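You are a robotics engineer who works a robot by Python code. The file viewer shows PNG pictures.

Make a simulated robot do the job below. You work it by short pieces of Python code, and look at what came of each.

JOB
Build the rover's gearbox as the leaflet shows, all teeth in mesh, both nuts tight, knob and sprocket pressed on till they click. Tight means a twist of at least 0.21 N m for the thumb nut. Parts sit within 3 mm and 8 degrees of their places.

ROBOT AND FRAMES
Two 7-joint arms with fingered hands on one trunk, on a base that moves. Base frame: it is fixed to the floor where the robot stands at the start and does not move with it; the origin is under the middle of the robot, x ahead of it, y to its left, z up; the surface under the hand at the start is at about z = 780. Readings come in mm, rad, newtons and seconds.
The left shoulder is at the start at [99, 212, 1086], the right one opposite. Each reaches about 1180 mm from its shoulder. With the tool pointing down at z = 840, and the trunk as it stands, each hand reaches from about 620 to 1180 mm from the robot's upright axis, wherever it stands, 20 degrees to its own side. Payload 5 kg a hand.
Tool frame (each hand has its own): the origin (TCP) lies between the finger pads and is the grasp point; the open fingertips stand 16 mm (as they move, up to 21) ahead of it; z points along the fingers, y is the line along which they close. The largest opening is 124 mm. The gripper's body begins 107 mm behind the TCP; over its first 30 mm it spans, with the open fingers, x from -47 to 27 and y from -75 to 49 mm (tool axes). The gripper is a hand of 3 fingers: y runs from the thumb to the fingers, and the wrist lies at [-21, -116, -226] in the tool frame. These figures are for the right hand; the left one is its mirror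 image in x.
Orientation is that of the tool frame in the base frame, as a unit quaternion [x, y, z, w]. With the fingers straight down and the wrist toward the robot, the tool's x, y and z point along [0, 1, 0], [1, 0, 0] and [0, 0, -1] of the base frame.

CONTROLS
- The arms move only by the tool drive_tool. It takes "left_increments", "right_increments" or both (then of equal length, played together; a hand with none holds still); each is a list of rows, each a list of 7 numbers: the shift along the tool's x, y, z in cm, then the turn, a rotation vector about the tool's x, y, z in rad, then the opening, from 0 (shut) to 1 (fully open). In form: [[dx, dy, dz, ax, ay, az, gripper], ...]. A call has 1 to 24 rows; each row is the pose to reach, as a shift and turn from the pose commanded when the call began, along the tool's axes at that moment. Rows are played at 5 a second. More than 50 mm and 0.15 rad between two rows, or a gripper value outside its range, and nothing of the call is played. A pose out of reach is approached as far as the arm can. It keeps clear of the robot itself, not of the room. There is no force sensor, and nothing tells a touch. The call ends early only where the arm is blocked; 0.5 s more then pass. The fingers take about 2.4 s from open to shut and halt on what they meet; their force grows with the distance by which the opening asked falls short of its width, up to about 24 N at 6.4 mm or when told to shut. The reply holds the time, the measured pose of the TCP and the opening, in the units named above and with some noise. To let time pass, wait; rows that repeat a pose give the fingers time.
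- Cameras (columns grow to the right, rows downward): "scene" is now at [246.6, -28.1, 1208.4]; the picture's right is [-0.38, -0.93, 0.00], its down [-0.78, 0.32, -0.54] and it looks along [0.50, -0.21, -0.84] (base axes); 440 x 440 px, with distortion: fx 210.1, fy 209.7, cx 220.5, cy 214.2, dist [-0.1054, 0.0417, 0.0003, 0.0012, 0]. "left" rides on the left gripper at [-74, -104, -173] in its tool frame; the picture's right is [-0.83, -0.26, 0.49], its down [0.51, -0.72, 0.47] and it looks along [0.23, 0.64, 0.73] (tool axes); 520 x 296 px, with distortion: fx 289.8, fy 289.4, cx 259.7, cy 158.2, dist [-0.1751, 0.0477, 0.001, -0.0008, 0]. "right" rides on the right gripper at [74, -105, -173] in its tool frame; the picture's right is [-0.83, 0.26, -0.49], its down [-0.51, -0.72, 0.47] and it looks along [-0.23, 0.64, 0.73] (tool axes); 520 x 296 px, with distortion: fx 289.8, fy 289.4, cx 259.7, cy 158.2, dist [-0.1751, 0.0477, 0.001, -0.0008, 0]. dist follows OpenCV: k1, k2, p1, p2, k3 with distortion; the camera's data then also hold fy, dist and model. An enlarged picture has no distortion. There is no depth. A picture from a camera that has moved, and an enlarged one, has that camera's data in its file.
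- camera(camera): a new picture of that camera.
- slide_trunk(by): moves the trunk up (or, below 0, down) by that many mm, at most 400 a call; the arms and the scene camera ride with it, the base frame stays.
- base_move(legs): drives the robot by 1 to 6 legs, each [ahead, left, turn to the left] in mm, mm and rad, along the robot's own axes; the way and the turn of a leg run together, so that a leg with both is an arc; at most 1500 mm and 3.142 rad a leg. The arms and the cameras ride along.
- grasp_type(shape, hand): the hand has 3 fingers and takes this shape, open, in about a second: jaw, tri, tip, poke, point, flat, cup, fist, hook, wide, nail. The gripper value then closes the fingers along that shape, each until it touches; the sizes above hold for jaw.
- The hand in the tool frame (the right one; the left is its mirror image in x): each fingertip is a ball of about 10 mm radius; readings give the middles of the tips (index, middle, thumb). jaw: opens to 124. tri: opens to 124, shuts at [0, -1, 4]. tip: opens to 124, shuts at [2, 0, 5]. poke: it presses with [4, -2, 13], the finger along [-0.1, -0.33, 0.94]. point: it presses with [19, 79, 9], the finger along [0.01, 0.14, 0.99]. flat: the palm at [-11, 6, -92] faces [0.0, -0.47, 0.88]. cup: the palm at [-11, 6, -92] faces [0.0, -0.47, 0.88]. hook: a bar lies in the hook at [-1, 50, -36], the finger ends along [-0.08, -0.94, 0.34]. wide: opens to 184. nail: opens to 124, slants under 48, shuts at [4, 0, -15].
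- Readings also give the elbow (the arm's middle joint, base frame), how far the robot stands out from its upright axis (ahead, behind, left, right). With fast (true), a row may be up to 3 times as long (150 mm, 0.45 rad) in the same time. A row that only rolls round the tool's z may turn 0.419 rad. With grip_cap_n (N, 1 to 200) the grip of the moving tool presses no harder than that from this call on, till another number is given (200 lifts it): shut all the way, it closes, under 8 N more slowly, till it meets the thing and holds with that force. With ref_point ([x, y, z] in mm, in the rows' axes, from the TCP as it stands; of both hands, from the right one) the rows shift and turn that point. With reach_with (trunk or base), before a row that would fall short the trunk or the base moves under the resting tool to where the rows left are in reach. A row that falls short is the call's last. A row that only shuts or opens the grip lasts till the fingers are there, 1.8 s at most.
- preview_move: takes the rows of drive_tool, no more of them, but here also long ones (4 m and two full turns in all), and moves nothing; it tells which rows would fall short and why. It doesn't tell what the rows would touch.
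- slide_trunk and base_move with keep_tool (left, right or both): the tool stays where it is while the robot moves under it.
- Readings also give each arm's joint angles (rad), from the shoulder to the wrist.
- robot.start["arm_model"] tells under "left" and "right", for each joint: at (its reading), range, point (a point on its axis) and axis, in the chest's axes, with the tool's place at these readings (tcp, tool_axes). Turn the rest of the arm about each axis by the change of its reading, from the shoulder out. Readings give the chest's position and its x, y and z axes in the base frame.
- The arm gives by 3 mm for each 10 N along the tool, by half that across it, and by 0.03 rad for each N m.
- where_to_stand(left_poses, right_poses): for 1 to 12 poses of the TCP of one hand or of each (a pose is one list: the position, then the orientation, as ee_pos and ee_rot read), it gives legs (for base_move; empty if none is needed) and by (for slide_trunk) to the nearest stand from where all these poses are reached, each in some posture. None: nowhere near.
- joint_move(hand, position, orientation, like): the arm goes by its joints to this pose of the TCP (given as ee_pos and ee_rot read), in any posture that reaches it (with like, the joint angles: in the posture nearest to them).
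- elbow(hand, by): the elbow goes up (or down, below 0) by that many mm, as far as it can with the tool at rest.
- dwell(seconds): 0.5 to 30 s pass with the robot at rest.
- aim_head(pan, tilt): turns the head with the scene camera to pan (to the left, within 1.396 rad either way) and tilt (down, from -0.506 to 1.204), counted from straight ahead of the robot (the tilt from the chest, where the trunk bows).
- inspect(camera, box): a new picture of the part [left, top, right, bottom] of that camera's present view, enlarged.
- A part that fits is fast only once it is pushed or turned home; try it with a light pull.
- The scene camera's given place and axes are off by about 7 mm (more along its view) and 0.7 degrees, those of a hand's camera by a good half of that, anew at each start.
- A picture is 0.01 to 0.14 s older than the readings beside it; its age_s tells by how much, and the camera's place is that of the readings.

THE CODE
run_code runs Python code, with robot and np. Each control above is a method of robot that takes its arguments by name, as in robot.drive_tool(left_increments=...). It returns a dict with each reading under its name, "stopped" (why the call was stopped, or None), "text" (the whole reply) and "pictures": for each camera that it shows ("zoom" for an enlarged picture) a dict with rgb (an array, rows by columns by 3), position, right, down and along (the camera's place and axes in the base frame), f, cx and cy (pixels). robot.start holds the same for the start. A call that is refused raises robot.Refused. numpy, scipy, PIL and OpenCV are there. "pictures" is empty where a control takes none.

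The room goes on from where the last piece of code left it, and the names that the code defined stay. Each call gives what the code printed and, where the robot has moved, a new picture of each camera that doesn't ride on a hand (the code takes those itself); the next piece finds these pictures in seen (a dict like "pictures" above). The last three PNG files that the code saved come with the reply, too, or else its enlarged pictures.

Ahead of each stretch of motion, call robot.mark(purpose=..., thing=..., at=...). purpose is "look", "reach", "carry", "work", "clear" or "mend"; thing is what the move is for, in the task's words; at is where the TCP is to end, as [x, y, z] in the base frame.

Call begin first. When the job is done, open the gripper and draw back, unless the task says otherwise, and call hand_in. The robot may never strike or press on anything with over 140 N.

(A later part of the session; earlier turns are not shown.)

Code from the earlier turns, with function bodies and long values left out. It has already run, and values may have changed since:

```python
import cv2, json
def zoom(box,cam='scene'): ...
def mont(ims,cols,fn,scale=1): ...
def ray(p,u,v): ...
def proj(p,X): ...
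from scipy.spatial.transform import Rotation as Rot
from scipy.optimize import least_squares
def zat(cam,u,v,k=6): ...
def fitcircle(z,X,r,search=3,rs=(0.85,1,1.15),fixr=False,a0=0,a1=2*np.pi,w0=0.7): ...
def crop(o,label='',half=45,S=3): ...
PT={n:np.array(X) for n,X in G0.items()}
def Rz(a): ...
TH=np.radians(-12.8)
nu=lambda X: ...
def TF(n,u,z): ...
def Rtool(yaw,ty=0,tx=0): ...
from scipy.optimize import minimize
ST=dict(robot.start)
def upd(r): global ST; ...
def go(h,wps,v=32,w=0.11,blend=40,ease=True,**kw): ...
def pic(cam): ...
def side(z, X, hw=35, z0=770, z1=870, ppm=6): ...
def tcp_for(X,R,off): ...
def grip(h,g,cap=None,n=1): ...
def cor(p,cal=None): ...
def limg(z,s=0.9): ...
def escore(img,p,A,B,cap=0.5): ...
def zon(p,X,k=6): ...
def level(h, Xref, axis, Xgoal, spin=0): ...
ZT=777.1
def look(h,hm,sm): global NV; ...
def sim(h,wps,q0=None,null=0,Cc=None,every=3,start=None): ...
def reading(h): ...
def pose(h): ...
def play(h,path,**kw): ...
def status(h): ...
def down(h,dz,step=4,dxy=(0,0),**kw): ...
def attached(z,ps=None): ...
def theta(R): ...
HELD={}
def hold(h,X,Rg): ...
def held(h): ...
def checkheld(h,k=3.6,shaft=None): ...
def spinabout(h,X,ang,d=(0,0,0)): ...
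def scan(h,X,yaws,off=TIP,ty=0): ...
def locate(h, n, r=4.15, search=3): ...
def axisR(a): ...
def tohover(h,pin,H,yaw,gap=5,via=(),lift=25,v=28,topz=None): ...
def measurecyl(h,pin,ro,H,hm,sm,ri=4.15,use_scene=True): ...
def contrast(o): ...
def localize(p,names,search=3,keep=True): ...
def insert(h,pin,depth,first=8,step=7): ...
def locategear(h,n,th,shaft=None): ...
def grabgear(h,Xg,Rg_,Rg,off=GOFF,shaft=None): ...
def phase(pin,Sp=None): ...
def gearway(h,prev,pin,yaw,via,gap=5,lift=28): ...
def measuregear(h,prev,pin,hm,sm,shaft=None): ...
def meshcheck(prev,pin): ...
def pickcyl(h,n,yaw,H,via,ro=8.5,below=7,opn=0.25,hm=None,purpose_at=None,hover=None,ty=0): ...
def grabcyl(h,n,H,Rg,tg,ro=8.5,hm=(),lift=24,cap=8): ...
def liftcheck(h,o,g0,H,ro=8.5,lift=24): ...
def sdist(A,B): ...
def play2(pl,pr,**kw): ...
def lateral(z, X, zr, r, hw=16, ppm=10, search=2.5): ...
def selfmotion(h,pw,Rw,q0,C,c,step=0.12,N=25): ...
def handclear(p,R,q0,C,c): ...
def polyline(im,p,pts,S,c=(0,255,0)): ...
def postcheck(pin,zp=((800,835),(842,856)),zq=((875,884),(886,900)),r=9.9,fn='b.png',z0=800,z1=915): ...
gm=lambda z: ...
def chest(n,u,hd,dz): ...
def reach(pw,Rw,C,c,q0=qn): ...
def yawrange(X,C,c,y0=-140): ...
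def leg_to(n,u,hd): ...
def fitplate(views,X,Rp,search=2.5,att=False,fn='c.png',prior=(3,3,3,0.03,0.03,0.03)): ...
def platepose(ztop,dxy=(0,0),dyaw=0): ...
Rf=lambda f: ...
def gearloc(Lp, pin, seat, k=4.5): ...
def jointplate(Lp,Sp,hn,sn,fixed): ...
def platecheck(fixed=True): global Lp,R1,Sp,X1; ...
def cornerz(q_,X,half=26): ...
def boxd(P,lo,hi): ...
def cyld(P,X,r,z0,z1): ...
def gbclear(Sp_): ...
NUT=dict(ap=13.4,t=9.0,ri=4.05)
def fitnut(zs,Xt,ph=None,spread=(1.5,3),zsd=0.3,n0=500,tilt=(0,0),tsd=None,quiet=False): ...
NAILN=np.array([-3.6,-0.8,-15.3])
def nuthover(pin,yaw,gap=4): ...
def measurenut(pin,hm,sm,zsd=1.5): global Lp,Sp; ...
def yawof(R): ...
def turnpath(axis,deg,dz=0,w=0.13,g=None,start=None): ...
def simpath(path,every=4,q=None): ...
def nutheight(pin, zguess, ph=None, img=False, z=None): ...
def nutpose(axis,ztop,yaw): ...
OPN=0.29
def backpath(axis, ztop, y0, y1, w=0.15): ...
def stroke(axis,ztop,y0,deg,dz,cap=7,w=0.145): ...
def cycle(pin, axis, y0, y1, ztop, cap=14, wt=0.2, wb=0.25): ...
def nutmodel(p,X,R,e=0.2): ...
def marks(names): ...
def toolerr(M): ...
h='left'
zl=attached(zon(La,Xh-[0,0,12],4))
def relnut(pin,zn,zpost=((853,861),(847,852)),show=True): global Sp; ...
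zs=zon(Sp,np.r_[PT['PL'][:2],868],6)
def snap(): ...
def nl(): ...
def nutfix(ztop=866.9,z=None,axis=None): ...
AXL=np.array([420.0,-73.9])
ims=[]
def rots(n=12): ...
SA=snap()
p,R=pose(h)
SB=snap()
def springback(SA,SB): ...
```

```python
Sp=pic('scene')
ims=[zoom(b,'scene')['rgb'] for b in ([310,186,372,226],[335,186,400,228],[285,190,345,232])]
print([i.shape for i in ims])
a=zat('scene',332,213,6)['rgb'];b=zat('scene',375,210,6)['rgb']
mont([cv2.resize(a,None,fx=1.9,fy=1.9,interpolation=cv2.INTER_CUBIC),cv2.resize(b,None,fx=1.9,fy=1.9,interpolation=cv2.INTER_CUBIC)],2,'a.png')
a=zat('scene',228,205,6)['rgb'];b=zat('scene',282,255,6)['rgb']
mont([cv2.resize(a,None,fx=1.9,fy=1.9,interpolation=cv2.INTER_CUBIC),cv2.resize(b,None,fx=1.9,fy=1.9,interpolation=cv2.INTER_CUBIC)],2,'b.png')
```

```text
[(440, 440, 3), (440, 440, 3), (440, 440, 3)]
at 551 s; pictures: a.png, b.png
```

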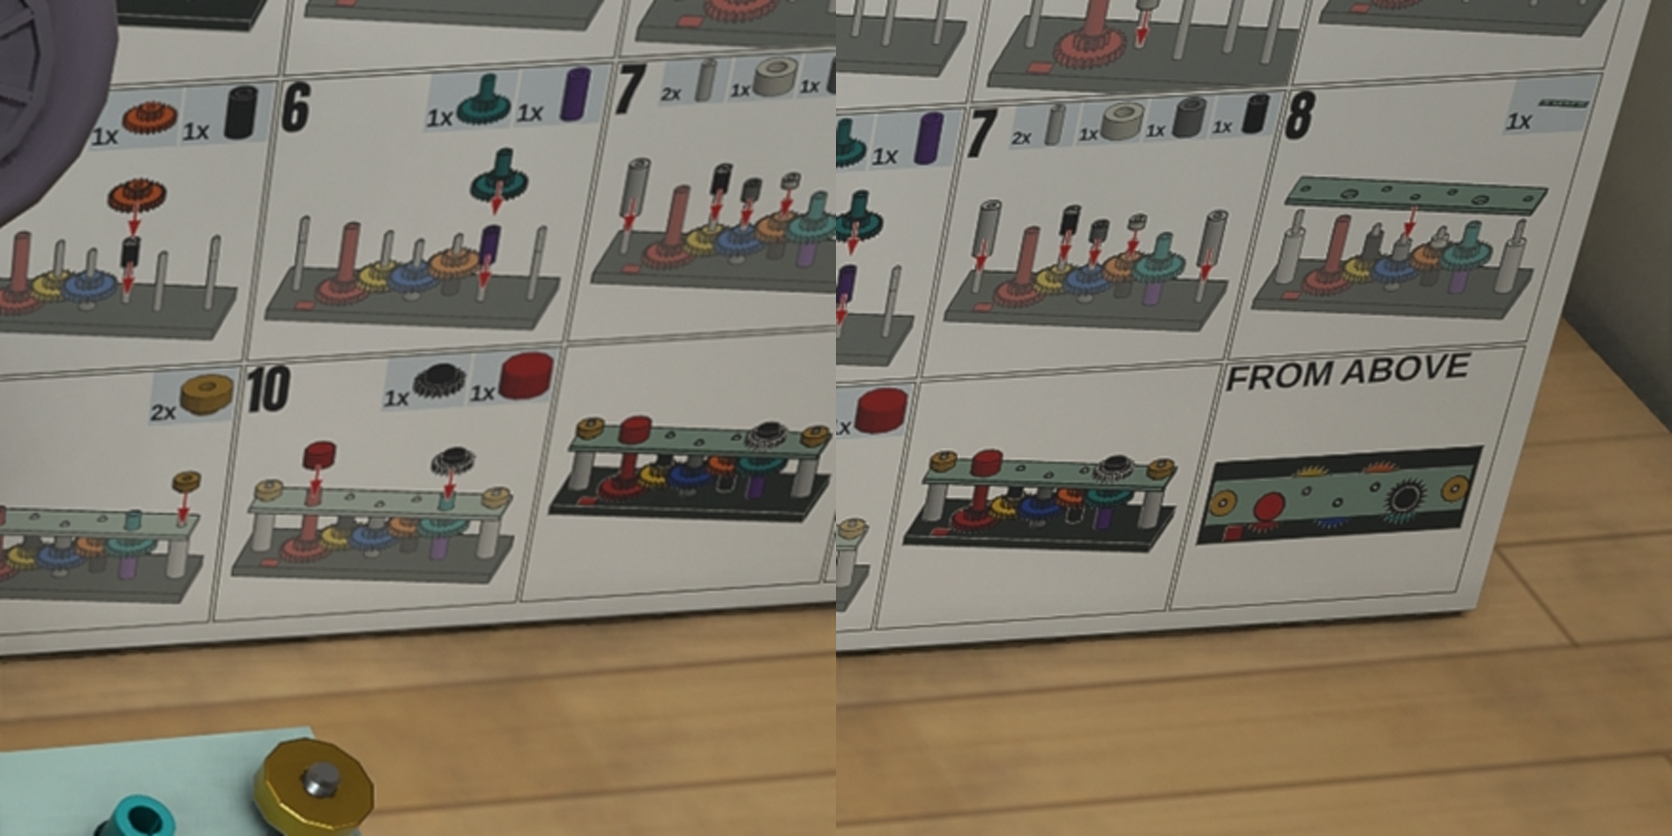

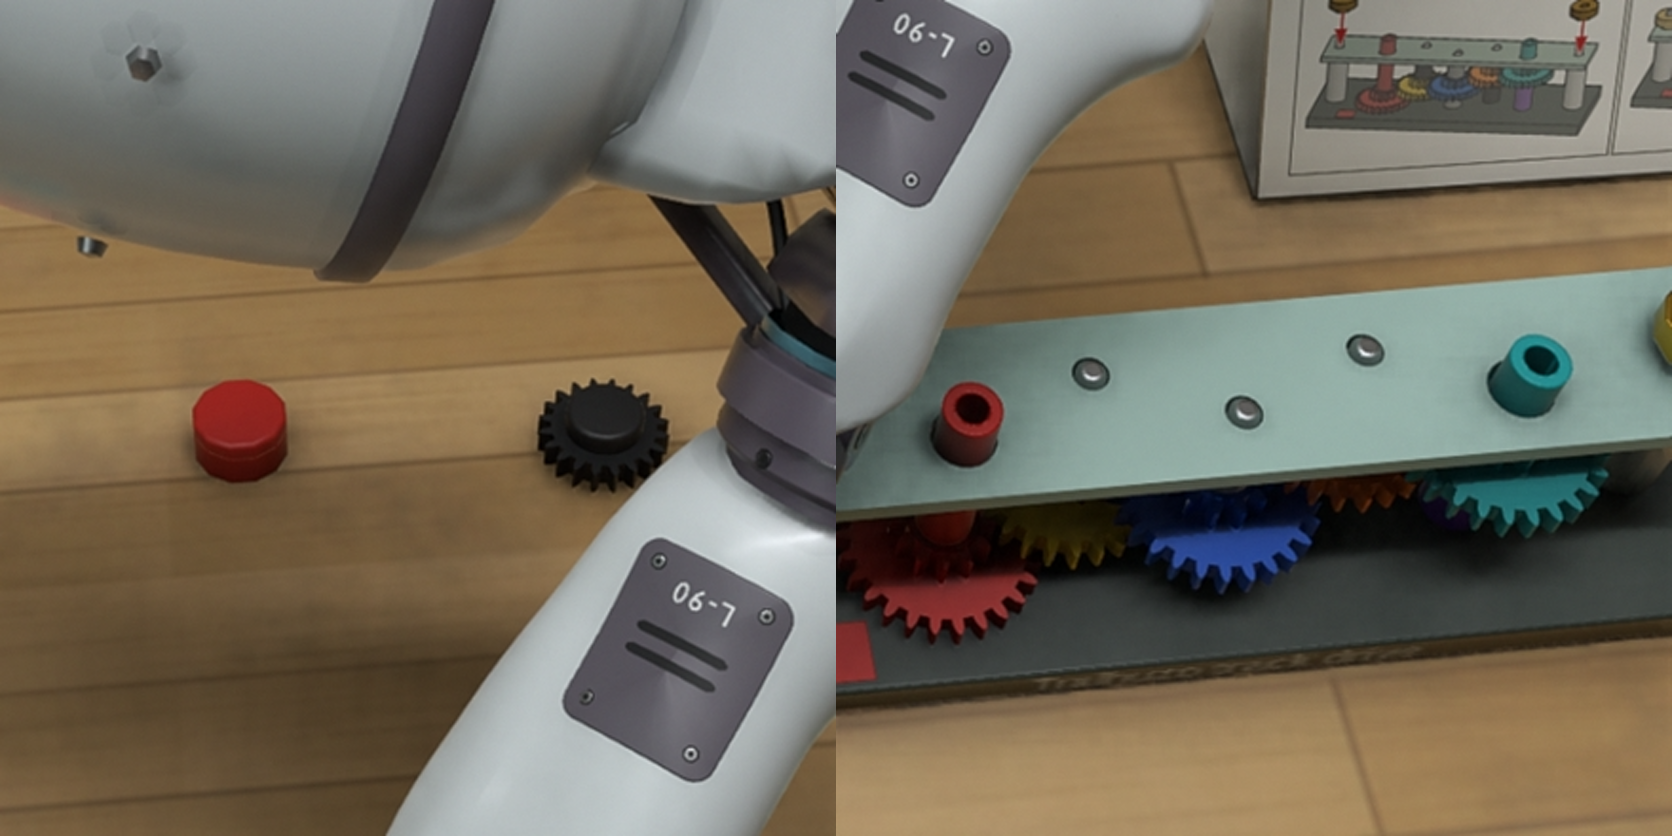

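```python
NUT0=dict(NUT);Sp=pic('scene')
zk=zon(Sp,PT['knob']-[0,0,8],6);best=[]
for N in (12,14,16,18):
    NUT.update(ap=15.1,t=17,N=N,bore=False)
    X1,R1,ims=fitnut([zk],PT['knob'],spread=(4,0.3),zsd=0.1,tsd=0.3,n0=300);best.append(ims[0])
mont(best,4,'a.png',0.7)
p,R=pose(h);Rg=Rtool(-120);tg=tcp_for(np.r_[X1[:2],794.1],Rg,NAILN)
wps=[(TF(520,60,905),Rtool(-185)),(tg+[-14,2,62],Rtool(-124)),(tg+[0,0,30],Rg,0.34)]
q=sim(h,wps,every=3,start=(p+[0,0,42],R))
```

```text
nut top [685.1  -73.9  793.98] tilt [ 0. -0.] flat at 15.8 score 0.578
nut top [685.13 -73.81 793.97] tilt [0. 0.] flat at 21.1 score 0.565
nut top [685.04 -73.79 793.97] tilt [-0.  0.] flat at 28.0 score 0.563
nut top [685.14 -73.81 793.98] tilt [0. 0.] flat at 3.6 score 0.563
0 [431.  22. 894.] err 0 marg 0.33 [ 2.07  0.39 -1.82  1.88  2.06 -1.67 -2.12] E [ 537.  364. 1224.] {'cam': (38, 0)}
3 [481.  43. 900.] err 0 marg 0.40 [ 2.08  0.5  -1.8   1.8   2.13 -1.61 -2.  ] E [ 530.  414. 1225.] {'cam': (30, 0)}
6 [530.  61. 901.] err 0 marg 0.48 [ 2.07  0.58 -1.79  1.71  2.17 -1.53 -1.88] E [ 521.  452. 1223.] {'cam': (24, 0)}
9 [577.  66. 881.] err 0 marg 0.60 [ 2.04  0.62 -1.79  1.62  2.2  -1.41 -1.74] E [ 514.  472. 1210.] {'cam': (24, 0)}
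12 [623.  71. 862.] err 0 marg 0.65 [ 2.01  0.66 -1.8   1.54  2.21 -1.27 -1.59] E [ 508.  489. 1200.] {'cam': (28, 0)}
15 [670.  76. 840.] err 0 marg 0.65 [ 1.99  0.68 -1.8   1.47  2.21 -1.1  -1.42] E [ 503.  500. 1190.] {'wall': (60, 9), 'cam': (40, 0)}
17 [687.  77. 809.] err 0 marg 0.66 [ 1.95  0.67 -1.81  1.42  2.2  -1.04 -1.4 ] E [ 503.  496. 1175.] {'wall': (51, 9), 'cam': (45, 0)}
min {'leaf': 133, 'leaf2': 150, 'wall': 51, 'side': 577, 'low': 167, 'cam': 23} margin 0.33 err 0.0
at 551 s; pictures: a.png
```

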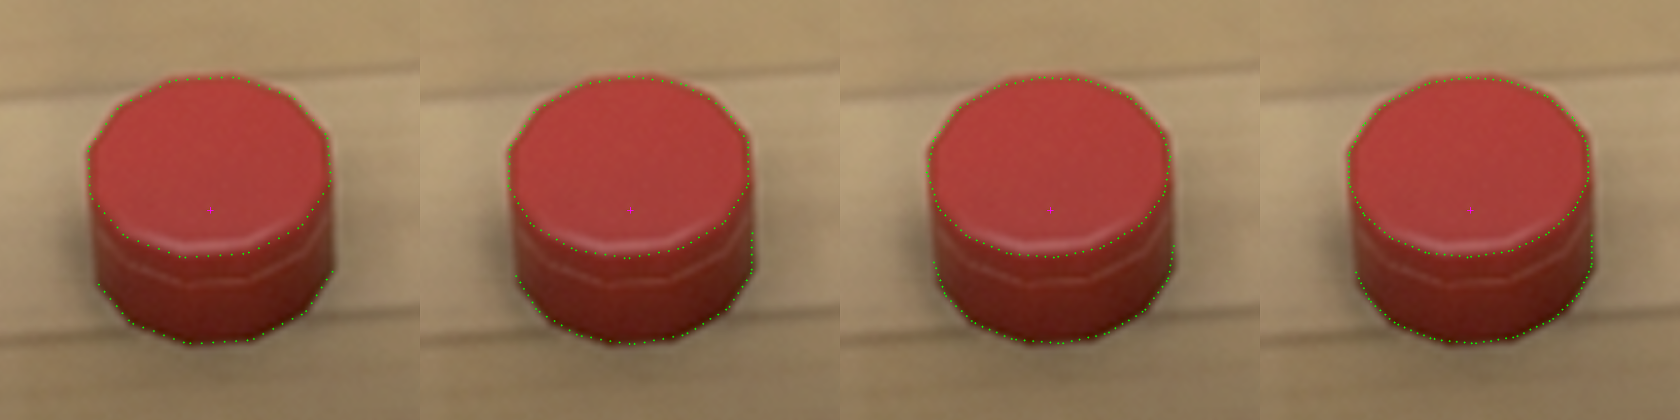

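```python
PT['knob']=np.array([685.1,-73.9,794.1]);NUT.update(ap=15.3,t=17,N=12,bore=False)
p,R=pose(h)
robot.mark(purpose='clear',thing='second thumb nut',at=(p+[0,0,42]).tolist())
go(h,[(p+[0,0,42],R)],v=16)
Rg=Rtool(-121.4);tg=tcp_for(PT['knob'],Rg,NAILN)
robot.mark(purpose='reach',thing='knob',at=tg.tolist())
wps=[(TF(520,60,905),Rtool(-185)),(tg+[-14,2,62],Rtool(-124)),(tg+[0,0,28],Rg,0.34)]
go(h,wps,v=32,w=0.125,blend=30)
La=attached(pic(h))
X1,R1,ims=fitnut([attached(zon(La,PT['knob']-[0,0,8],5))],PT['knob'],ph=15.8,spread=(4,0.3),zsd=0.1,tsd=0.3)
mont(ims,1,'a.png');mont([La['rgb']],1,'b.png',2.0)
```

```text
left cmd [416.8 -75.7 893.4] read-cmd [0.  1.1 0.1] nu [423.2  18.5] yaw 139.5 tilt [-0.  0.] open 37.0 q [ 2.091  0.375 -1.827  1.899  2.063 -1.667 -2.135] E [ 538.  357. 1229.] {'cam': (43, 0)} t 552.3
left cmd [687.1 -77.  806.8] read-cmd [-1.3  1.4 -0.9] nu [687.1  77.2] yaw -121.4 tilt [-0.  0.] open 41.9 q [ 1.95   0.672 -1.819  1.414  2.211 -1.049 -1.422] E [ 503.  496. 1174.] {'wall': (50, 9), 'cam': (43, 0)} t 556.2
nut top [684.42 -75.92 794.12] tilt [ 0.  -0.1] flat at 16.8 score 0.641
at 556 s; pictures: scene, a.png, b.png
```

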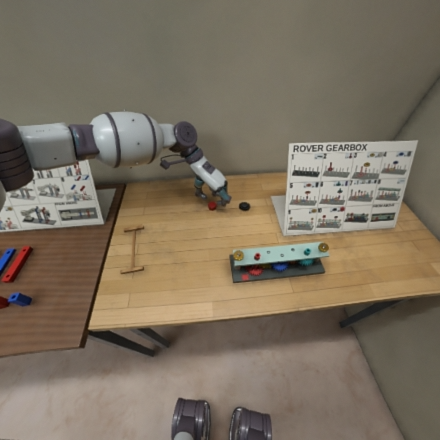

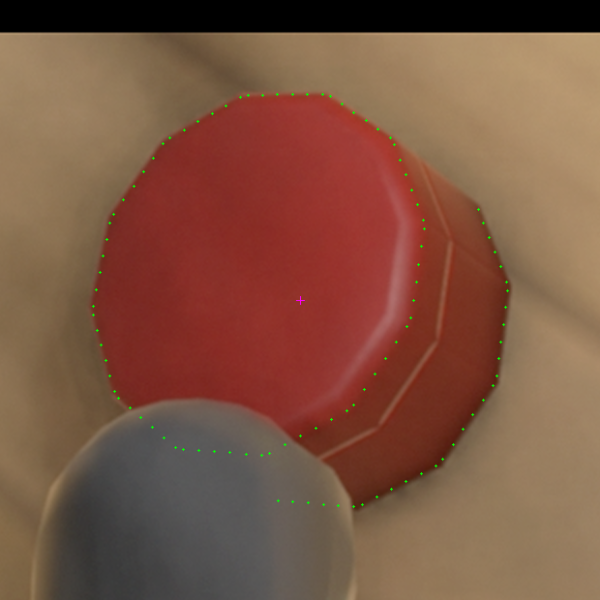

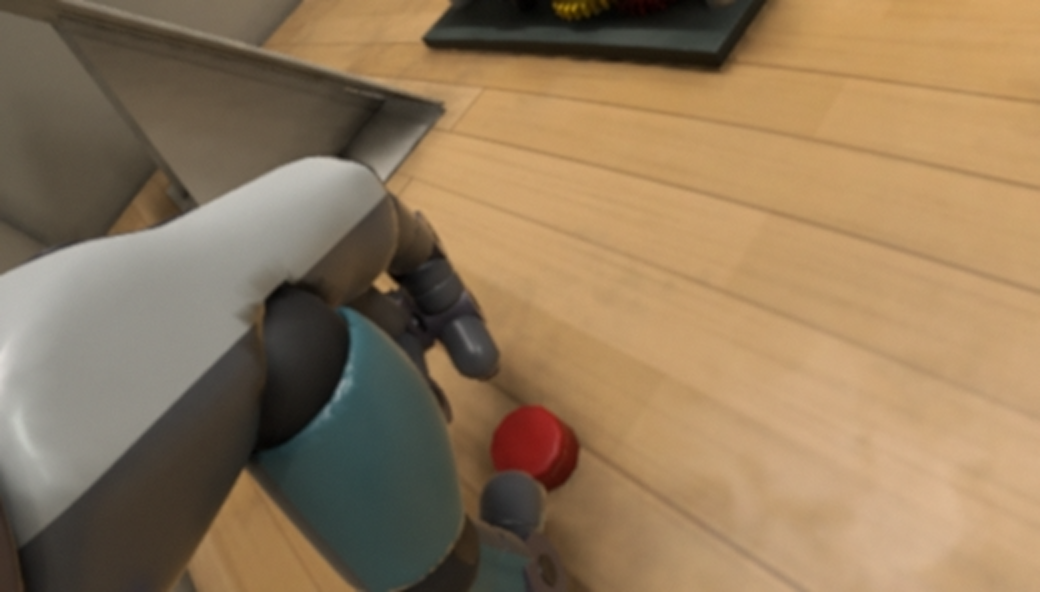

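```python
print(ST['left_fingertips'])
Rg=Rtool(-120.6);t2=tcp_for(np.r_[X1[:2],794.1],Rg,[-3.8,-0.7,-15.5])
go(h,[(t2+[0,0,17],Rg),(t2,)],v=8,blend=8)
g0=attached(zat(h,268,208,5))
X2,R2,ims=fitnut([g0],X1,ph=16.8,spread=(1,0.3),zsd=0.1,tsd=0.3)
p,R=pose(h);off=R.T@(X2-p);print('knob in tool',off)
if abs(off[0]+3.8)<1.6 and abs(off[1]+0.7)<2.5:
    grip(h,0,cap=7,n=2)
    robot.mark(purpose='carry',thing='knob',at=[float(PT['redA'][0]),float(PT['redA'][1]),862.0])
    down(h,-24,8)
    g1=attached(zat(h,268,208,5))
    X3,R3,ims=fitnut([g1],X2+[0,0,24],ph=16.8,spread=(1.5,4),zsd=0.5)
    hold(h,X3,R3);p,R=pose(h);print('knob in tool',R.T@(X3-p))
    mont([g0['rgb'],g1['rgb'],cv2.resize(ims[0],(296,296))],3,'a.png',1.2)
```

```text
[[-3.5, 30.9, -15.8], [12.8, -3.5, -57.1], [-2.5, -31.8, -15.6]]
left cmd [686.7 -79.  778.6] read-cmd [ 0.4  0.9 -0.1] nu [687.1  75.1] yaw -120.6 tilt [0. 0.] open 41.9 q [ 1.925  0.656 -1.833  1.389  2.215 -1.018 -1.44 ] E [ 505.  490. 1161.] {'wall': (50, 9), 'cam': (46, 0)} t 557.7
nut top [683.95 -75.88 794.14] tilt [0.1 0. ] flat at 16.1 score 0.62
knob in tool [ -4.16724604  -0.40339965 -15.53653818]
left open 26.1 [[-4.7, 22.4, -13.6], [12.5, -5.0, -66.3], [-3.0, -25.0, -16.9]] [687.1, -77.8, 778.7] t 559.5
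cmd [686.7 -79.  802.6] read-cmd [-0.6  3.3 -0.9] open 26.0
nut top [683.05 -76.09 818.45] tilt [-0.1 -2.3] flat at 15.1 score 0.694
knob in tool [ -4.67893001   0.35966977 -15.84707608]
at 560 s; pictures: scene, a.png
```

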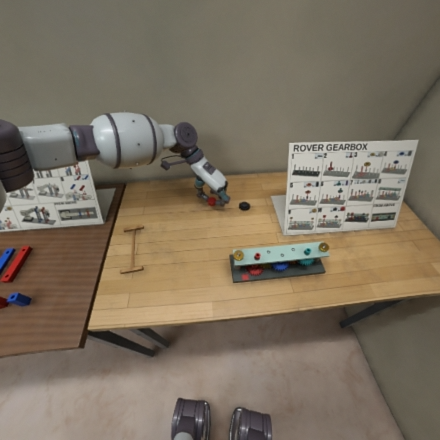

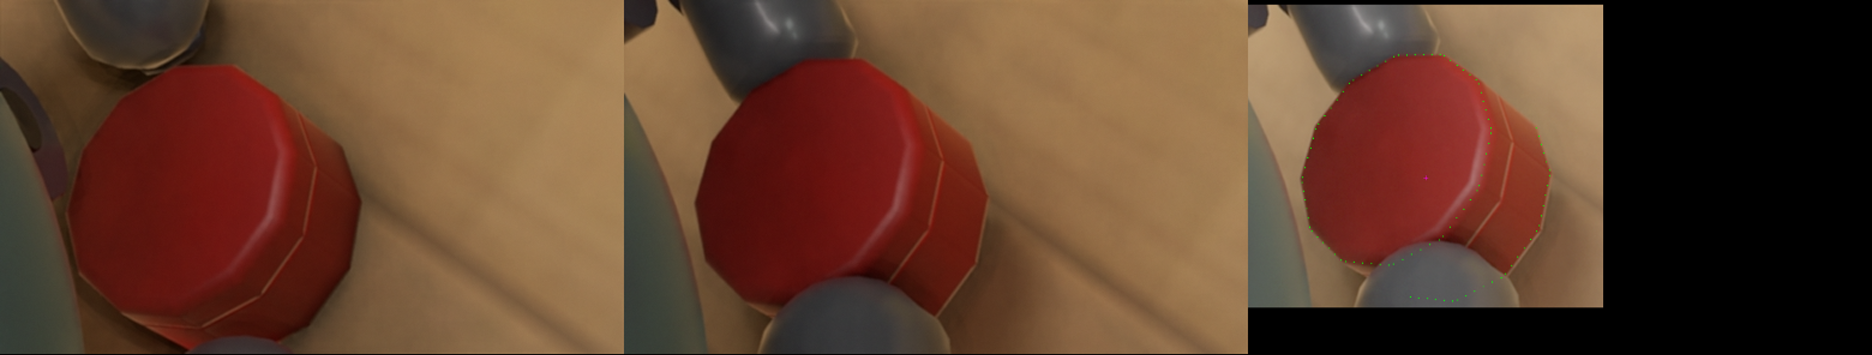

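```python
def caphover(X0,yaw,H,gap,k=0.8):
    X,Rn_=held(h);p,R=pose(h);y0=np.arctan2(R[1,1],R[0,1])-TH;spin=(np.radians(yaw)-y0+np.pi)%(2*np.pi)-np.pi
    return level(h,X,np.array([Rn_[0,2]*k,Rn_[1,2]*k,1.]),np.r_[X0[:2],X0[2]+gap+H],spin)
ph_,Rh_=caphover(PT['redA']+[0,-1.0,0],-138,17,26)
p,R=pose(h)
wps=[(p+[-10,0,50],R),(ph_+[95,12,26],None),(ph_+[6,1,22],Rh_),(ph_,Rh_)]
q=sim(h,wps,every=4)
go(h,wps,v=30,w=0.1,blend=30)
La=attached(pic(h));X,Rn_=held(h)
zz=attached(zon(La,PT['redA'],5));o=fitcircle(zz,PT['redA'],4.12,search=4,rs=(1,));print(o['X'],o['r'],o['rms'])
X1,R1,ims=fitnut([attached(zat(h,268,208,5))],X,ph=np.degrees(theta(Rn_)),tilt=np.degrees(Rn_[:2,2]),spread=(1,2),zsd=0.3)
mont([La['rgb']],1,'b.png',2.0);mont([cv2.resize(crop(o,half=110,S=2),(600,600)),ims[0]],2,'a.png')
```

```text
0 [685.  74. 816.] err 0 marg 0.66 [ 1.97  0.67 -1.82  1.43  2.21 -1.04 -1.39] E [ 505.  497. 1179.] {'wall': (52, 9), 'cam': (45, 0)}
4 [605.  41. 884.] err 0 marg 0.71 [ 2.08  0.72 -1.84  1.7   2.15 -0.96 -1.15] E [ 499.  517. 1223.] {'cam': (49, 0)}
8 [501.  -4. 922.] err 0 marg 0.57 [ 2.16  0.69 -1.87  1.94  2.08 -0.86 -0.93] E [ 503.  505. 1254.] {'cam': (57, 0)}
12 [423. -33. 897.] err 0 marg 0.50 [ 2.11  0.6  -1.86  2.01  2.07 -0.88 -1.05] E [ 519.  464. 1233.] {'cam': (55, 0)}
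min {'leaf': 120, 'leaf2': 153, 'wall': 52, 'side': 604, 'low': 174, 'cam': 44} margin 0.50 err 0.0
left cmd [ 405.1 -125.6  896.9] read-cmd [0.2 1.7 0. ] nu [422.8 -32.8] yaw -138.0 tilt [1.23 1.41] open 25.8 q [ 2.121  0.606 -1.866  2.018  2.077 -0.871 -1.051] E [ 519.  466. 1234.] {'cam': (55, 0)} t 563.6
[ 406.4177412  -121.53185961  869.6       ] 3.79813198208949 0.21775119270237797
nut top [ 402.83 -121.2   912.69] tilt [ 0.9 -0.5] flat at 27.9 score 0.718
at 564 s; pictures: scene, b.png, a.png
```

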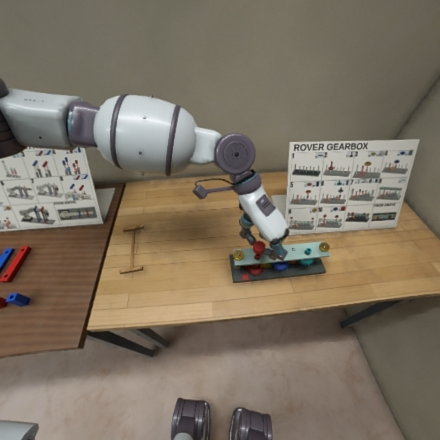

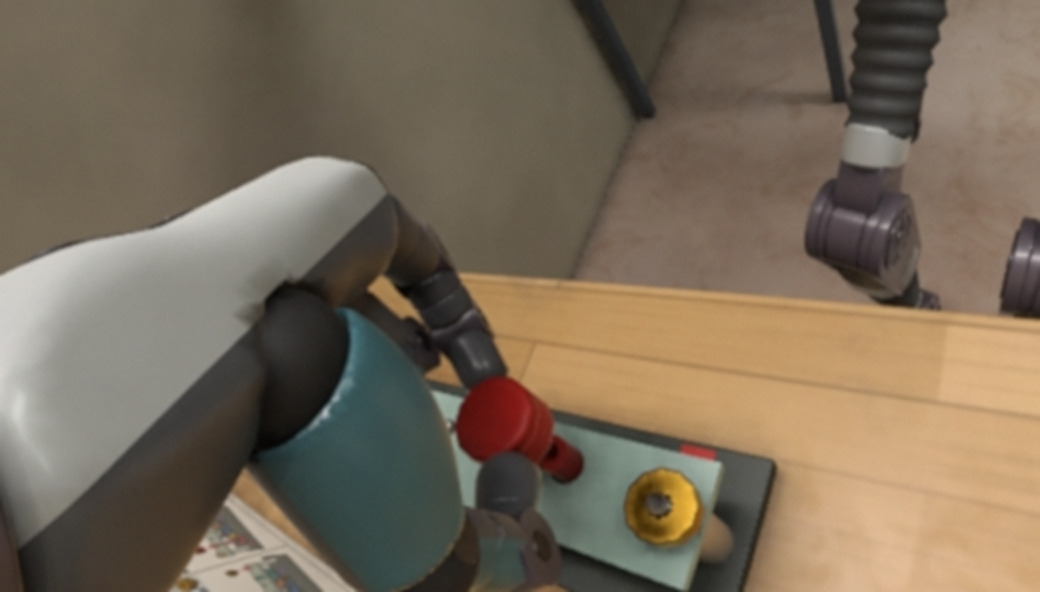

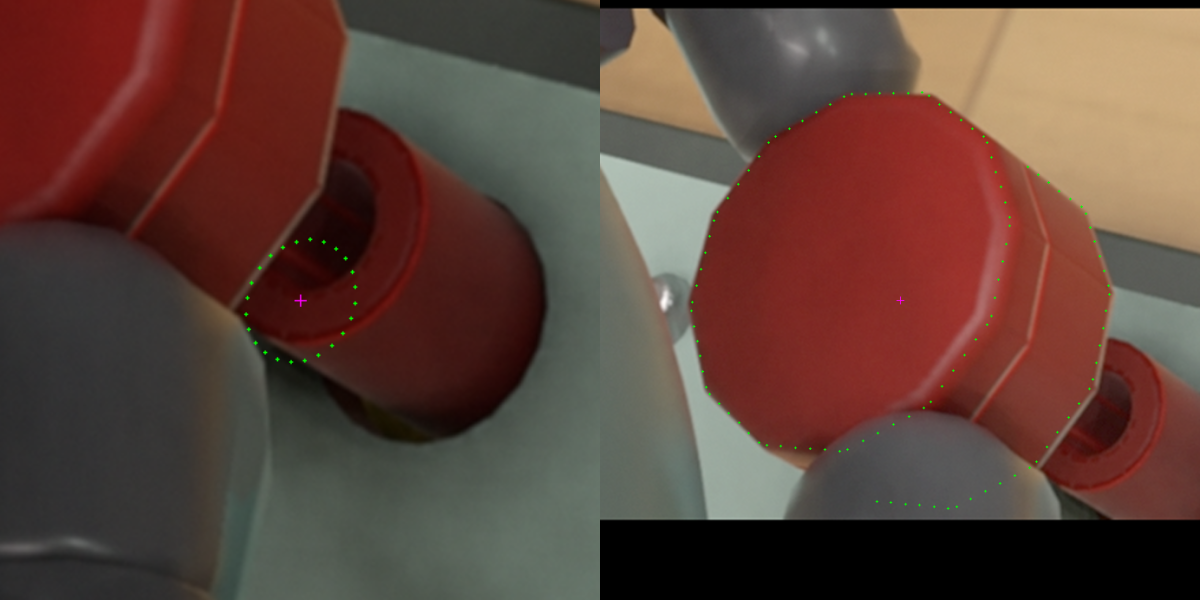

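```python
def relcap(key,H,zsh=((852,858),(853,860)),rr=15.5,z1=930,sm=('tealA','PL','PR')):
    global Sp,zl,zs
    La=attached(pic(h));_,Sp=look(h,[],list(sm));X,Rn_=held(h);Xh=np.r_[PT[key][:2],X[2]]
    zc=np.r_[PT[key][:2],(X[2]+850)/2];zl=attached(zon(La,zc,4));zs=zon(Sp,zc,6)
    X1,R1,ims=fitnut([attached(zat(h,268,208,5))],X,ph=np.degrees(theta(Rn_)),tilt=np.degrees(Rn_[:2,2]),spread=(1.0,2),zsd=0.2);hold(h,X1,R1)
    Xs,Rs,ims2=fitnut([zs],Xh,ph=np.degrees(theta(R1)),tilt=np.degrees(R1[:2,2]),tsd=0.5,spread=(2,0.3),zsd=0.2)
    a,rt,r_=lateral(zl,PT[key],zsh[0],7.4);b,rs,r2=lateral(zs,PT[key],zsh[1],7.4)
    f1=(X1-R1[:,2]*H-PT[key])@rt-a;f2=(Xs-R1[:,2]*H-PT[key])@rs-b
    print('hand: shaft',round(a,2),round(r_,2),'foot off',f1.round(2),rt.round(2),'| scene: shaft',round(b,2),round(r2,2),'foot off',f2.round(2),rs.round(2))
    d=np.linalg.solve(np.array([rt[:2],rs[:2]]),[f1,f2]);print('foot off',d.round(2),'read-cmd',(reading(h)[0]-pose(h)[0]).round(1))
    ims_=[side(z,PT[key],hw=26,z0=835,z1=z1,ppm=10) for z in(zs,zl)]
    for im in ims_:
        for x in(0,7.5,-7.5,rr,-rr): im[::8,int(round((26+x)*10-.5))]=(0,255,0)
    mont(ims_,2,'b.png');mont(ims+ims2,2,'a.png',0.8);return d,X1,R1
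d,X1,R1=relcap('redA',17)
```

```text
s95 delta [-0.02  0.03  0.01 -0.03 -0.02  0.02] {'tealA': 0.04, 'PL': 0.02} dropped ['PR']
nut top [ 402.73 -121.27  912.68] tilt [ 0.7 -0.9] flat at 28.2 score 0.717
nut top [ 405.36 -119.45  912.59] tilt [ 0.9 -0.8] flat at 25.6 score 0.6
hand: shaft 0.35 7.55 foot off -0.59 [-0.89  0.45  0.  ] | scene: shaft 0.05 7.55 foot off -2.41 [-0.61 -0.79  0.  ]
foot off [1.58 1.83] read-cmd [0.2 1.7 0. ]
at 564 s; pictures: c.png, b.png, a.png
```

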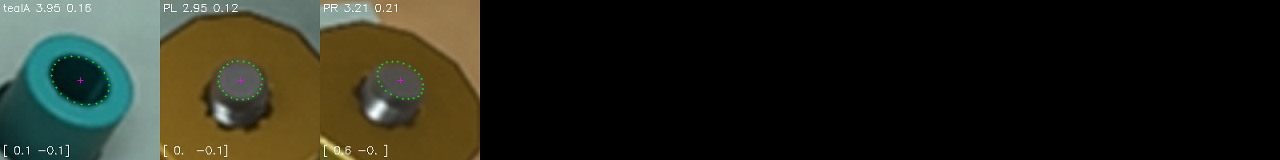

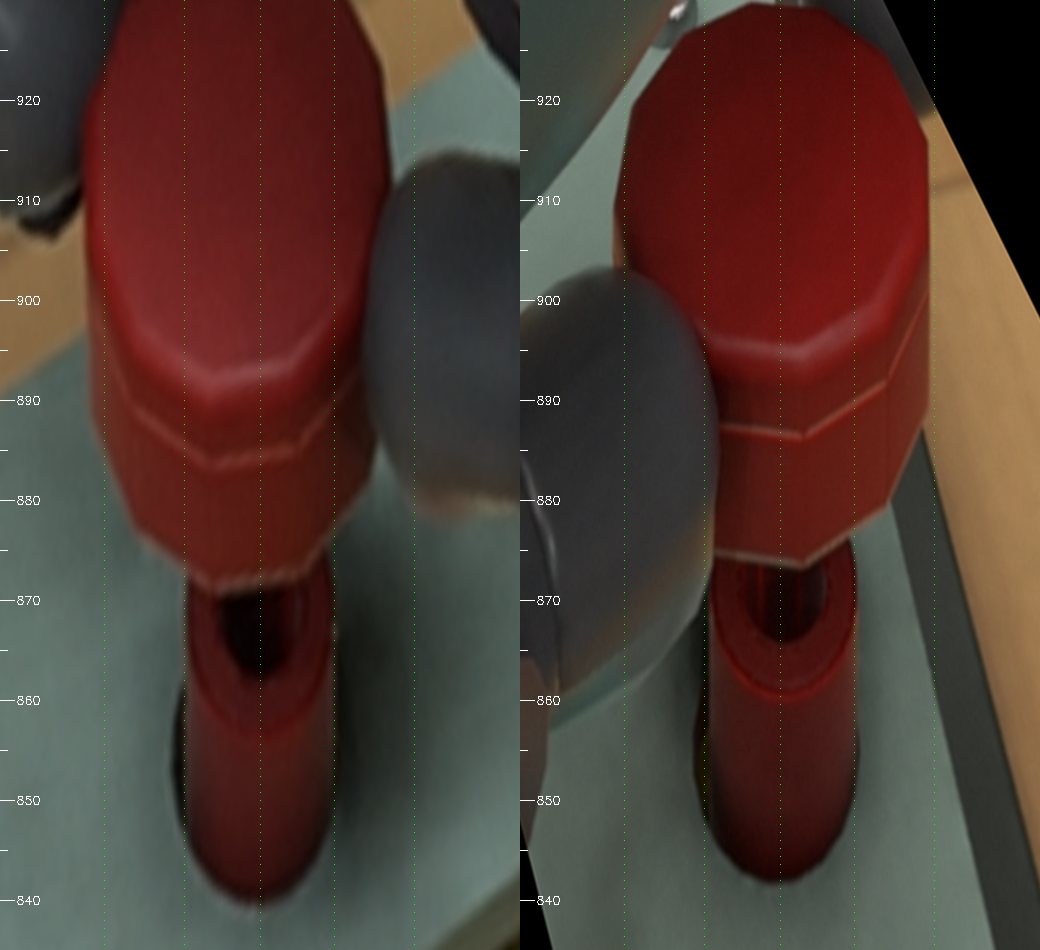

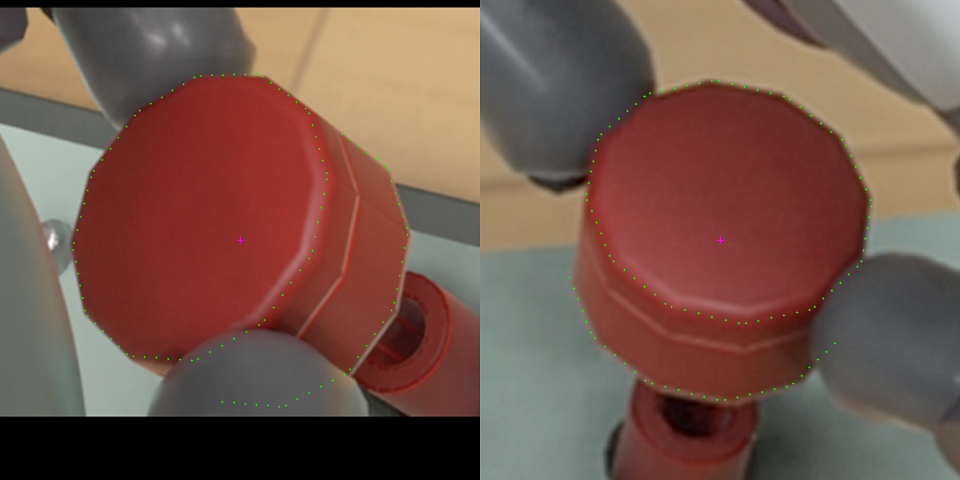

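```python
foot=X1-R1[:,2]*17;a=np.array([R1[0,2]*0.7,R1[1,2]*0.7,1.0])
p2,R2=level(h,foot,a,foot+[-1.6,-1.4,-24])
go(h,[(p2+[0,0,12],R2),(p2,R2)],v=6,blend=8)
d,X1,R1=relcap('redA',17,zsh=((846,852),(845,851)),z1=915)
```

```text
left cmd [ 403.4 -127.   872.9] read-cmd [-0.4  1.4 -0.6] nu [421.6 -34.5] yaw -138.0 tilt [2.03 1.28] open 25.8 q [ 2.084  0.599 -1.887  2.012  2.026 -0.834 -1.056] E [ 519.  462. 1223.] {'cam': (56, 0)} t 565.1
s96 delta [ 0.01  0.06 -0.03 -0.07  0.03 -0.01] {'tealA': 0.03, 'PL': 0.05} dropped ['PR']
nut top [ 401.05 -122.45  888.74] tilt [ 0.2 -0.2] flat at 29.4 score 0.717
nut top [ 402.2  -120.1   888.68] tilt [ 0.4 -0.2] flat at 25.7 score 0.565
hand: shaft -0.1 7.1 foot off 0.65 [-0.9   0.43  0.  ] | scene: shaft 1.0 7.7 foot off -0.85 [-0.61 -0.79  0.  ]
foot off [-0.16  1.19] read-cmd [-0.4  1.4 -0.6]
at 565 s; pictures: scene, c.png, b.png, a.png
```

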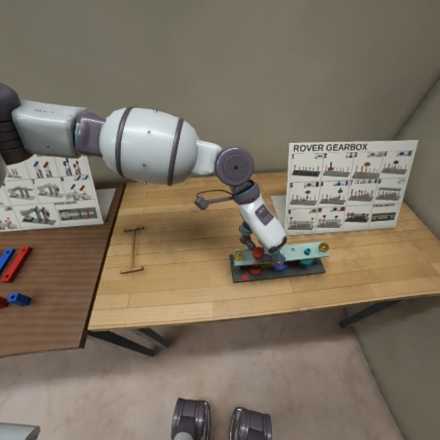

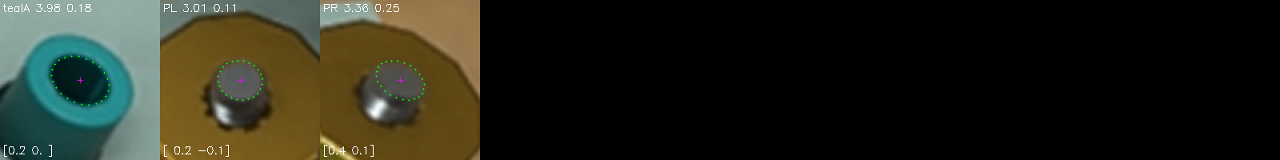

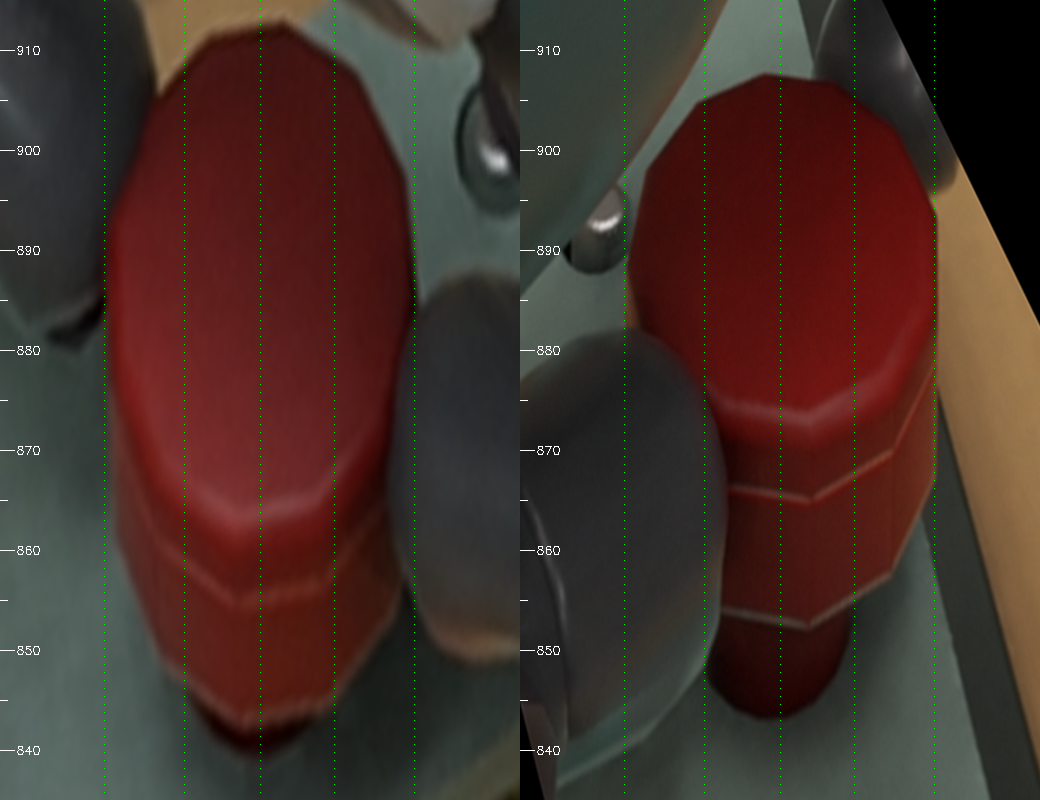

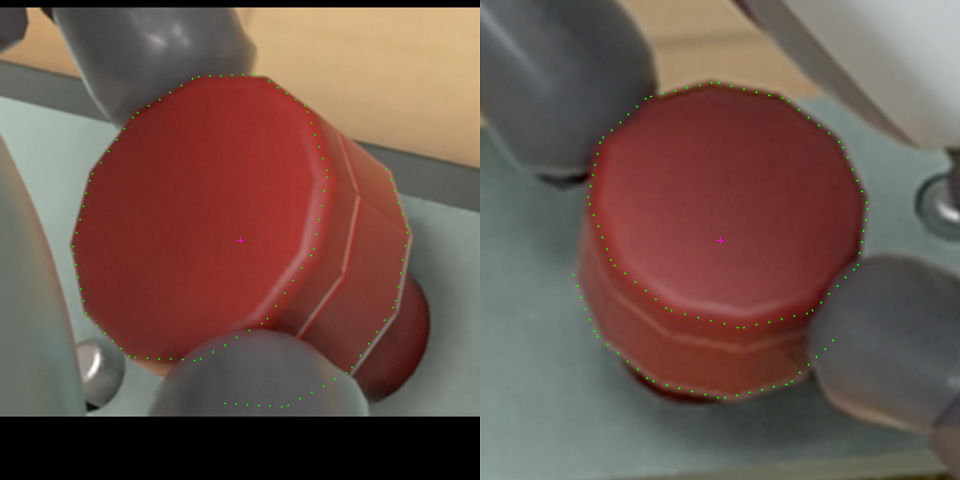

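```python
p,R=pose(h)
play(h,[(p+[0.5,-0.3,-0.6],R,0),(p+[0.5,-0.3,-1.8],R,0),(p+[0.5,-0.3,-3.4],R,0),(p+[0.5,-0.3,-5.2],R,0),(p+[0.5,-0.3,-7.2],R,0),(p+[0.5,-0.3,-9],R,0)]);status(h)
def capz(key,zg,H=17,fn='a.png',sm=('tealA','PL'),hand=True):
    # the cap's height on its shaft from the head camera (axis known), and its seat in the hand
    global Sp
    _,Sp=look(h,[],list(sm));zs=zon(Sp,np.r_[PT[key][:2],zg-8],6);P=cor(zs);I=limg(zs,0.9);ims=[]
    def sc(x,e=0.2): return -escore(I,P,*nutmodel(P,np.r_[PT[key][:2]+x[2:4],x[0]],Rz(np.radians(x[1])),e),cap=0.35)+0.02*(x[2]**2+x[3]**2)/0.15**2
    _,zz,a_=min([(sc(np.array([zz,a_,0,0]),0.4),zz,a_) for zz in np.arange(zg-7,zg+7.1,0.5) for a_ in range(0,30,3)])
    x0=np.array([zz,a_,0,0.]);f=minimize(sc,x0,method='Nelder-Mead',options=dict(xatol=0.005,fatol=1e-5,maxfev=300,initial_simplex=x0+np.r_[np.zeros((1,4)),np.diag([.3,1.5,.05,.05])]))
    print('head camera: top z %.2f flat %.1f score %.2f'%(f.x[0],f.x[1]%30,-f.fun),f.x[2:].round(2))
    if hand:
        X,Rn_=held(h);X1,R1,ims=fitnut([attached(zat(h,268,208,5))],X,ph=np.degrees(theta(Rn_)),tilt=np.degrees(Rn_[:2,2]),spread=(1.5,2),zsd=2)
        p,R=pose(h);print('in tool',(R.T@(X1-p)).round(2),'was',HELD[h][0].round(2))
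    im=side(zs,PT[key],hw=30,z0=825,z1=925,ppm=6)
    mont([im]+ims,2,fn);return f.x[0]
zk=capz('redA',879.7)
```

```text
left cmd [ 403.9 -127.3  863.9] read-cmd [-0.7  1.  -0.7] nu [422.1 -34.6] yaw -138.0 tilt [2.03 1.28] open 25.8 q [ 2.07   0.597 -1.89   2.005  2.016 -0.831 -1.061] E [ 519.  462. 1217.] {'cam': (56, 0)} t 566.6
s97 delta [-0.    0.03  0.01 -0.03 -0.01  0.02] {'tealA': 0.03, 'PL': 0.02} dropped []
head camera: top z 881.21 flat 30.0 score 0.50 [0.03 0.02]
nut top [ 401.94 -122.1   880.65] tilt [ 0.6 -0.5] flat at 27.9 score 0.722
in tool [ -4.92  -0.41 -16.92] was [ -4.58   0.22 -15.98]
at 567 s; pictures: scene, c.png, a.png
```

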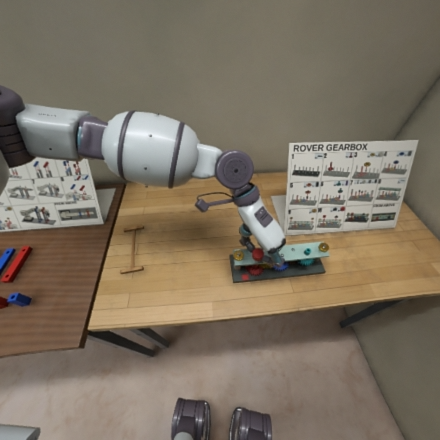

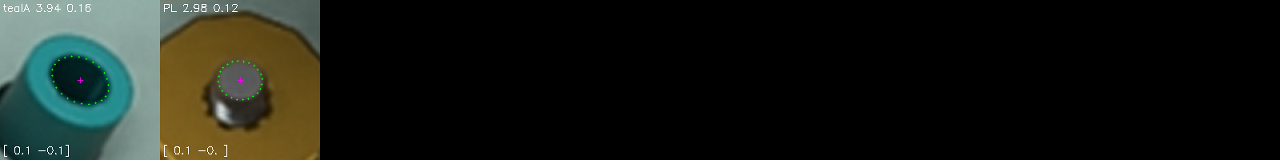

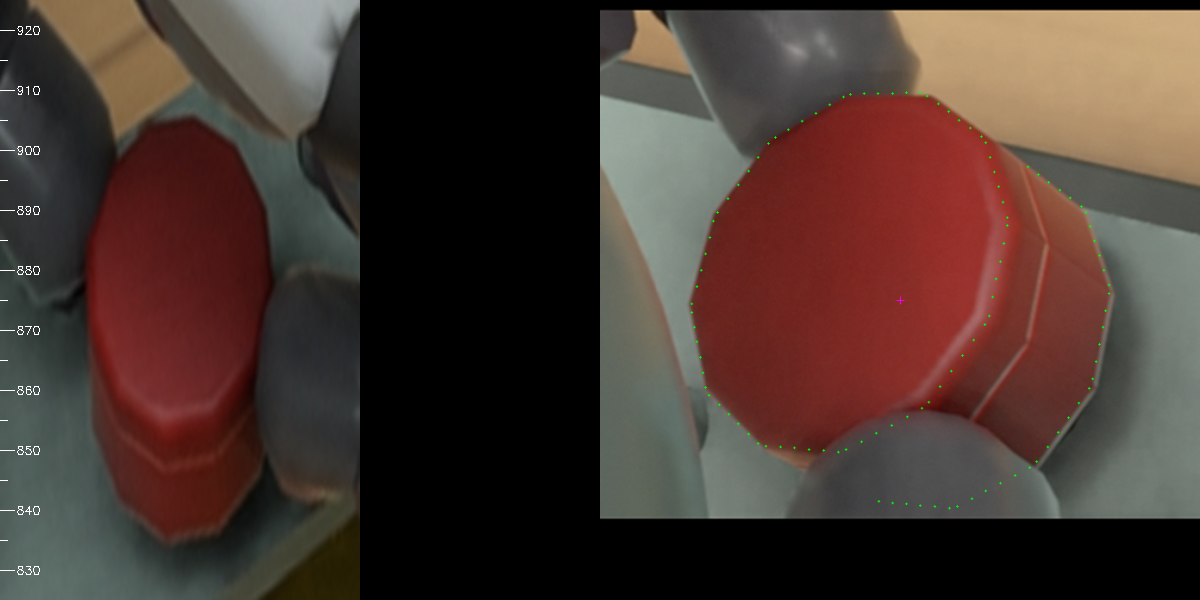

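```python
robot.mark(purpose='work',thing='knob',at=[403.9,-127.3,858.0])
p,R=pose(h)
play(h,[(p-[0,0,d_],R,0) for d_ in (0,0,1.5,3.5,5.5,7.5,9.5)],grip_cap_n=200);status(h);print(ST['left_fingertips'])
zk=capz('redA',876)
```

```text
left cmd [ 403.9 -127.3  854.4] read-cmd [-0.1  0.9  2.6] nu [422.1 -34.6] yaw -138.0 tilt [2.03 1.28] open 25.1 q [ 2.075  0.593 -1.902  2.002  2.019 -0.82  -1.068] E [ 520.  460. 1215.] {'cam': (58, 0)} t 568.3
[[-4.8, 21.6, -14.7], [12.9, -3.2, -70.5], [-2.6, -23.7, -16.8]]
s98 delta [-0.01  0.02 -0.03 -0.03  0.01  0.03] {'tealA': 0.06, 'PL': 0.06} dropped []
head camera: top z 874.67 flat 0.2 score 0.49 [0.02 0.03]
nut top [ 401.51 -121.86  872.08] tilt [-1.3 -1.3] flat at 29.7 score 0.691
in tool [ -5.32  -0.13 -17.86] was [ -4.58   0.22 -15.98]
at 568 s; pictures: scene, c.png, a.png
```

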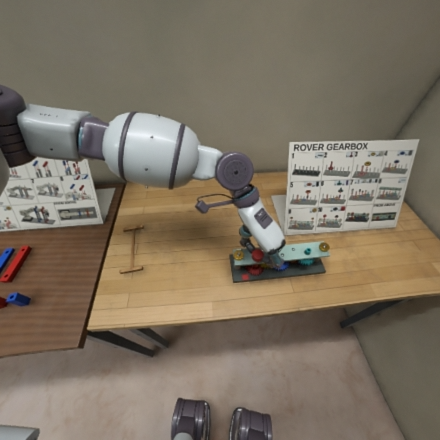

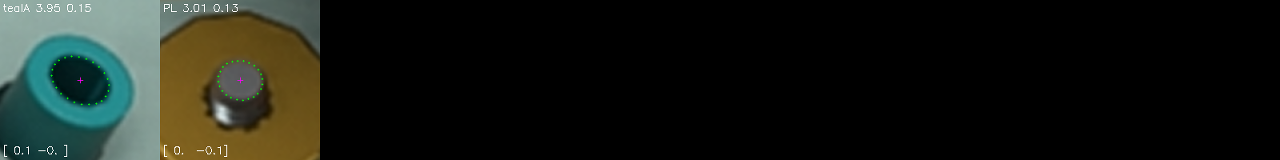

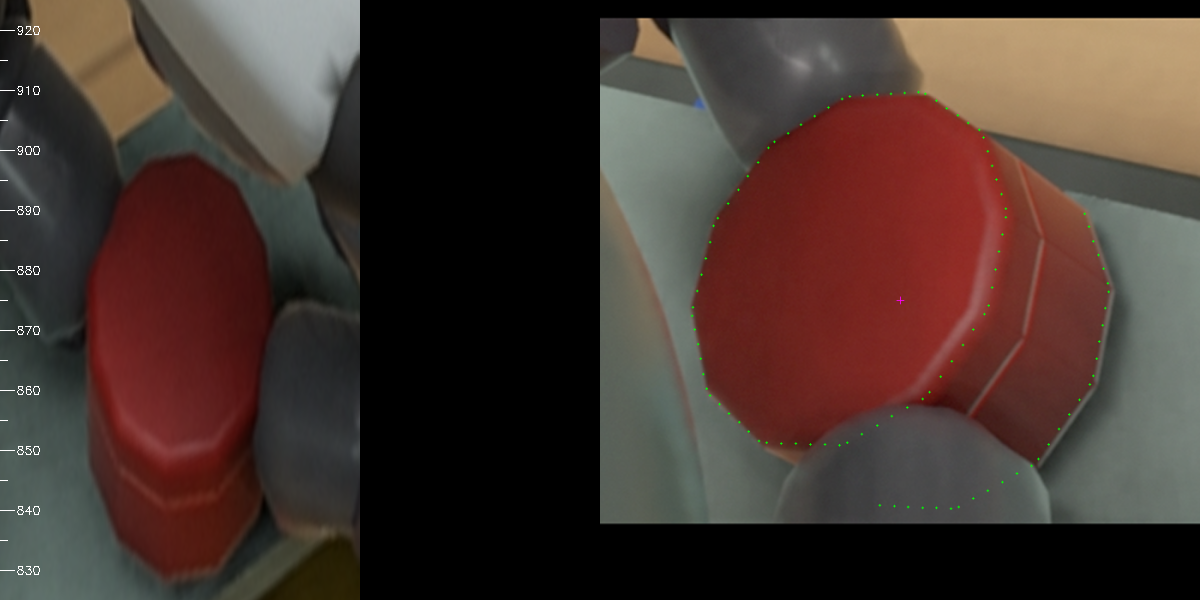

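```python
p,R=pose(h)
play(h,[(p-[0,0,d_],R,0) for d_ in (1.5,3,4.5,6)],grip_cap_n=200);status(h);print(ST['left_fingertips'])
zk=capz('redA',874)
```

```text
left cmd [ 403.9 -127.3  848.4] read-cmd [1.8 2.3 6.9] nu [422.1 -34.6] yaw -138.0 tilt [2.03 1.28] open 25.5 q [ 2.07   0.592 -1.901  1.998  2.016 -0.82  -1.072] E [ 519.  460. 1212.] {'cam': (59, 0)} t 569.4
[[-4.8, 21.6, -14.7], [12.9, -3.2, -70.5], [-3.0, -23.5, -17.5]]
s99 delta [-0.02  0.04 -0.02 -0.05 -0.01  0.02] {'tealA': 0.04, 'PL': 0.04} dropped []
head camera: top z 874.61 flat 29.9 score 0.49 [ 0.01 -0.  ]
nut top [ 401.05 -121.89  867.39] tilt [-2.  -0.9] flat at 29.6 score 0.67
in tool [ -5.46   0.31 -19.17] was [ -4.58   0.22 -15.98]
at 569 s; pictures: scene, c.png, a.png
```

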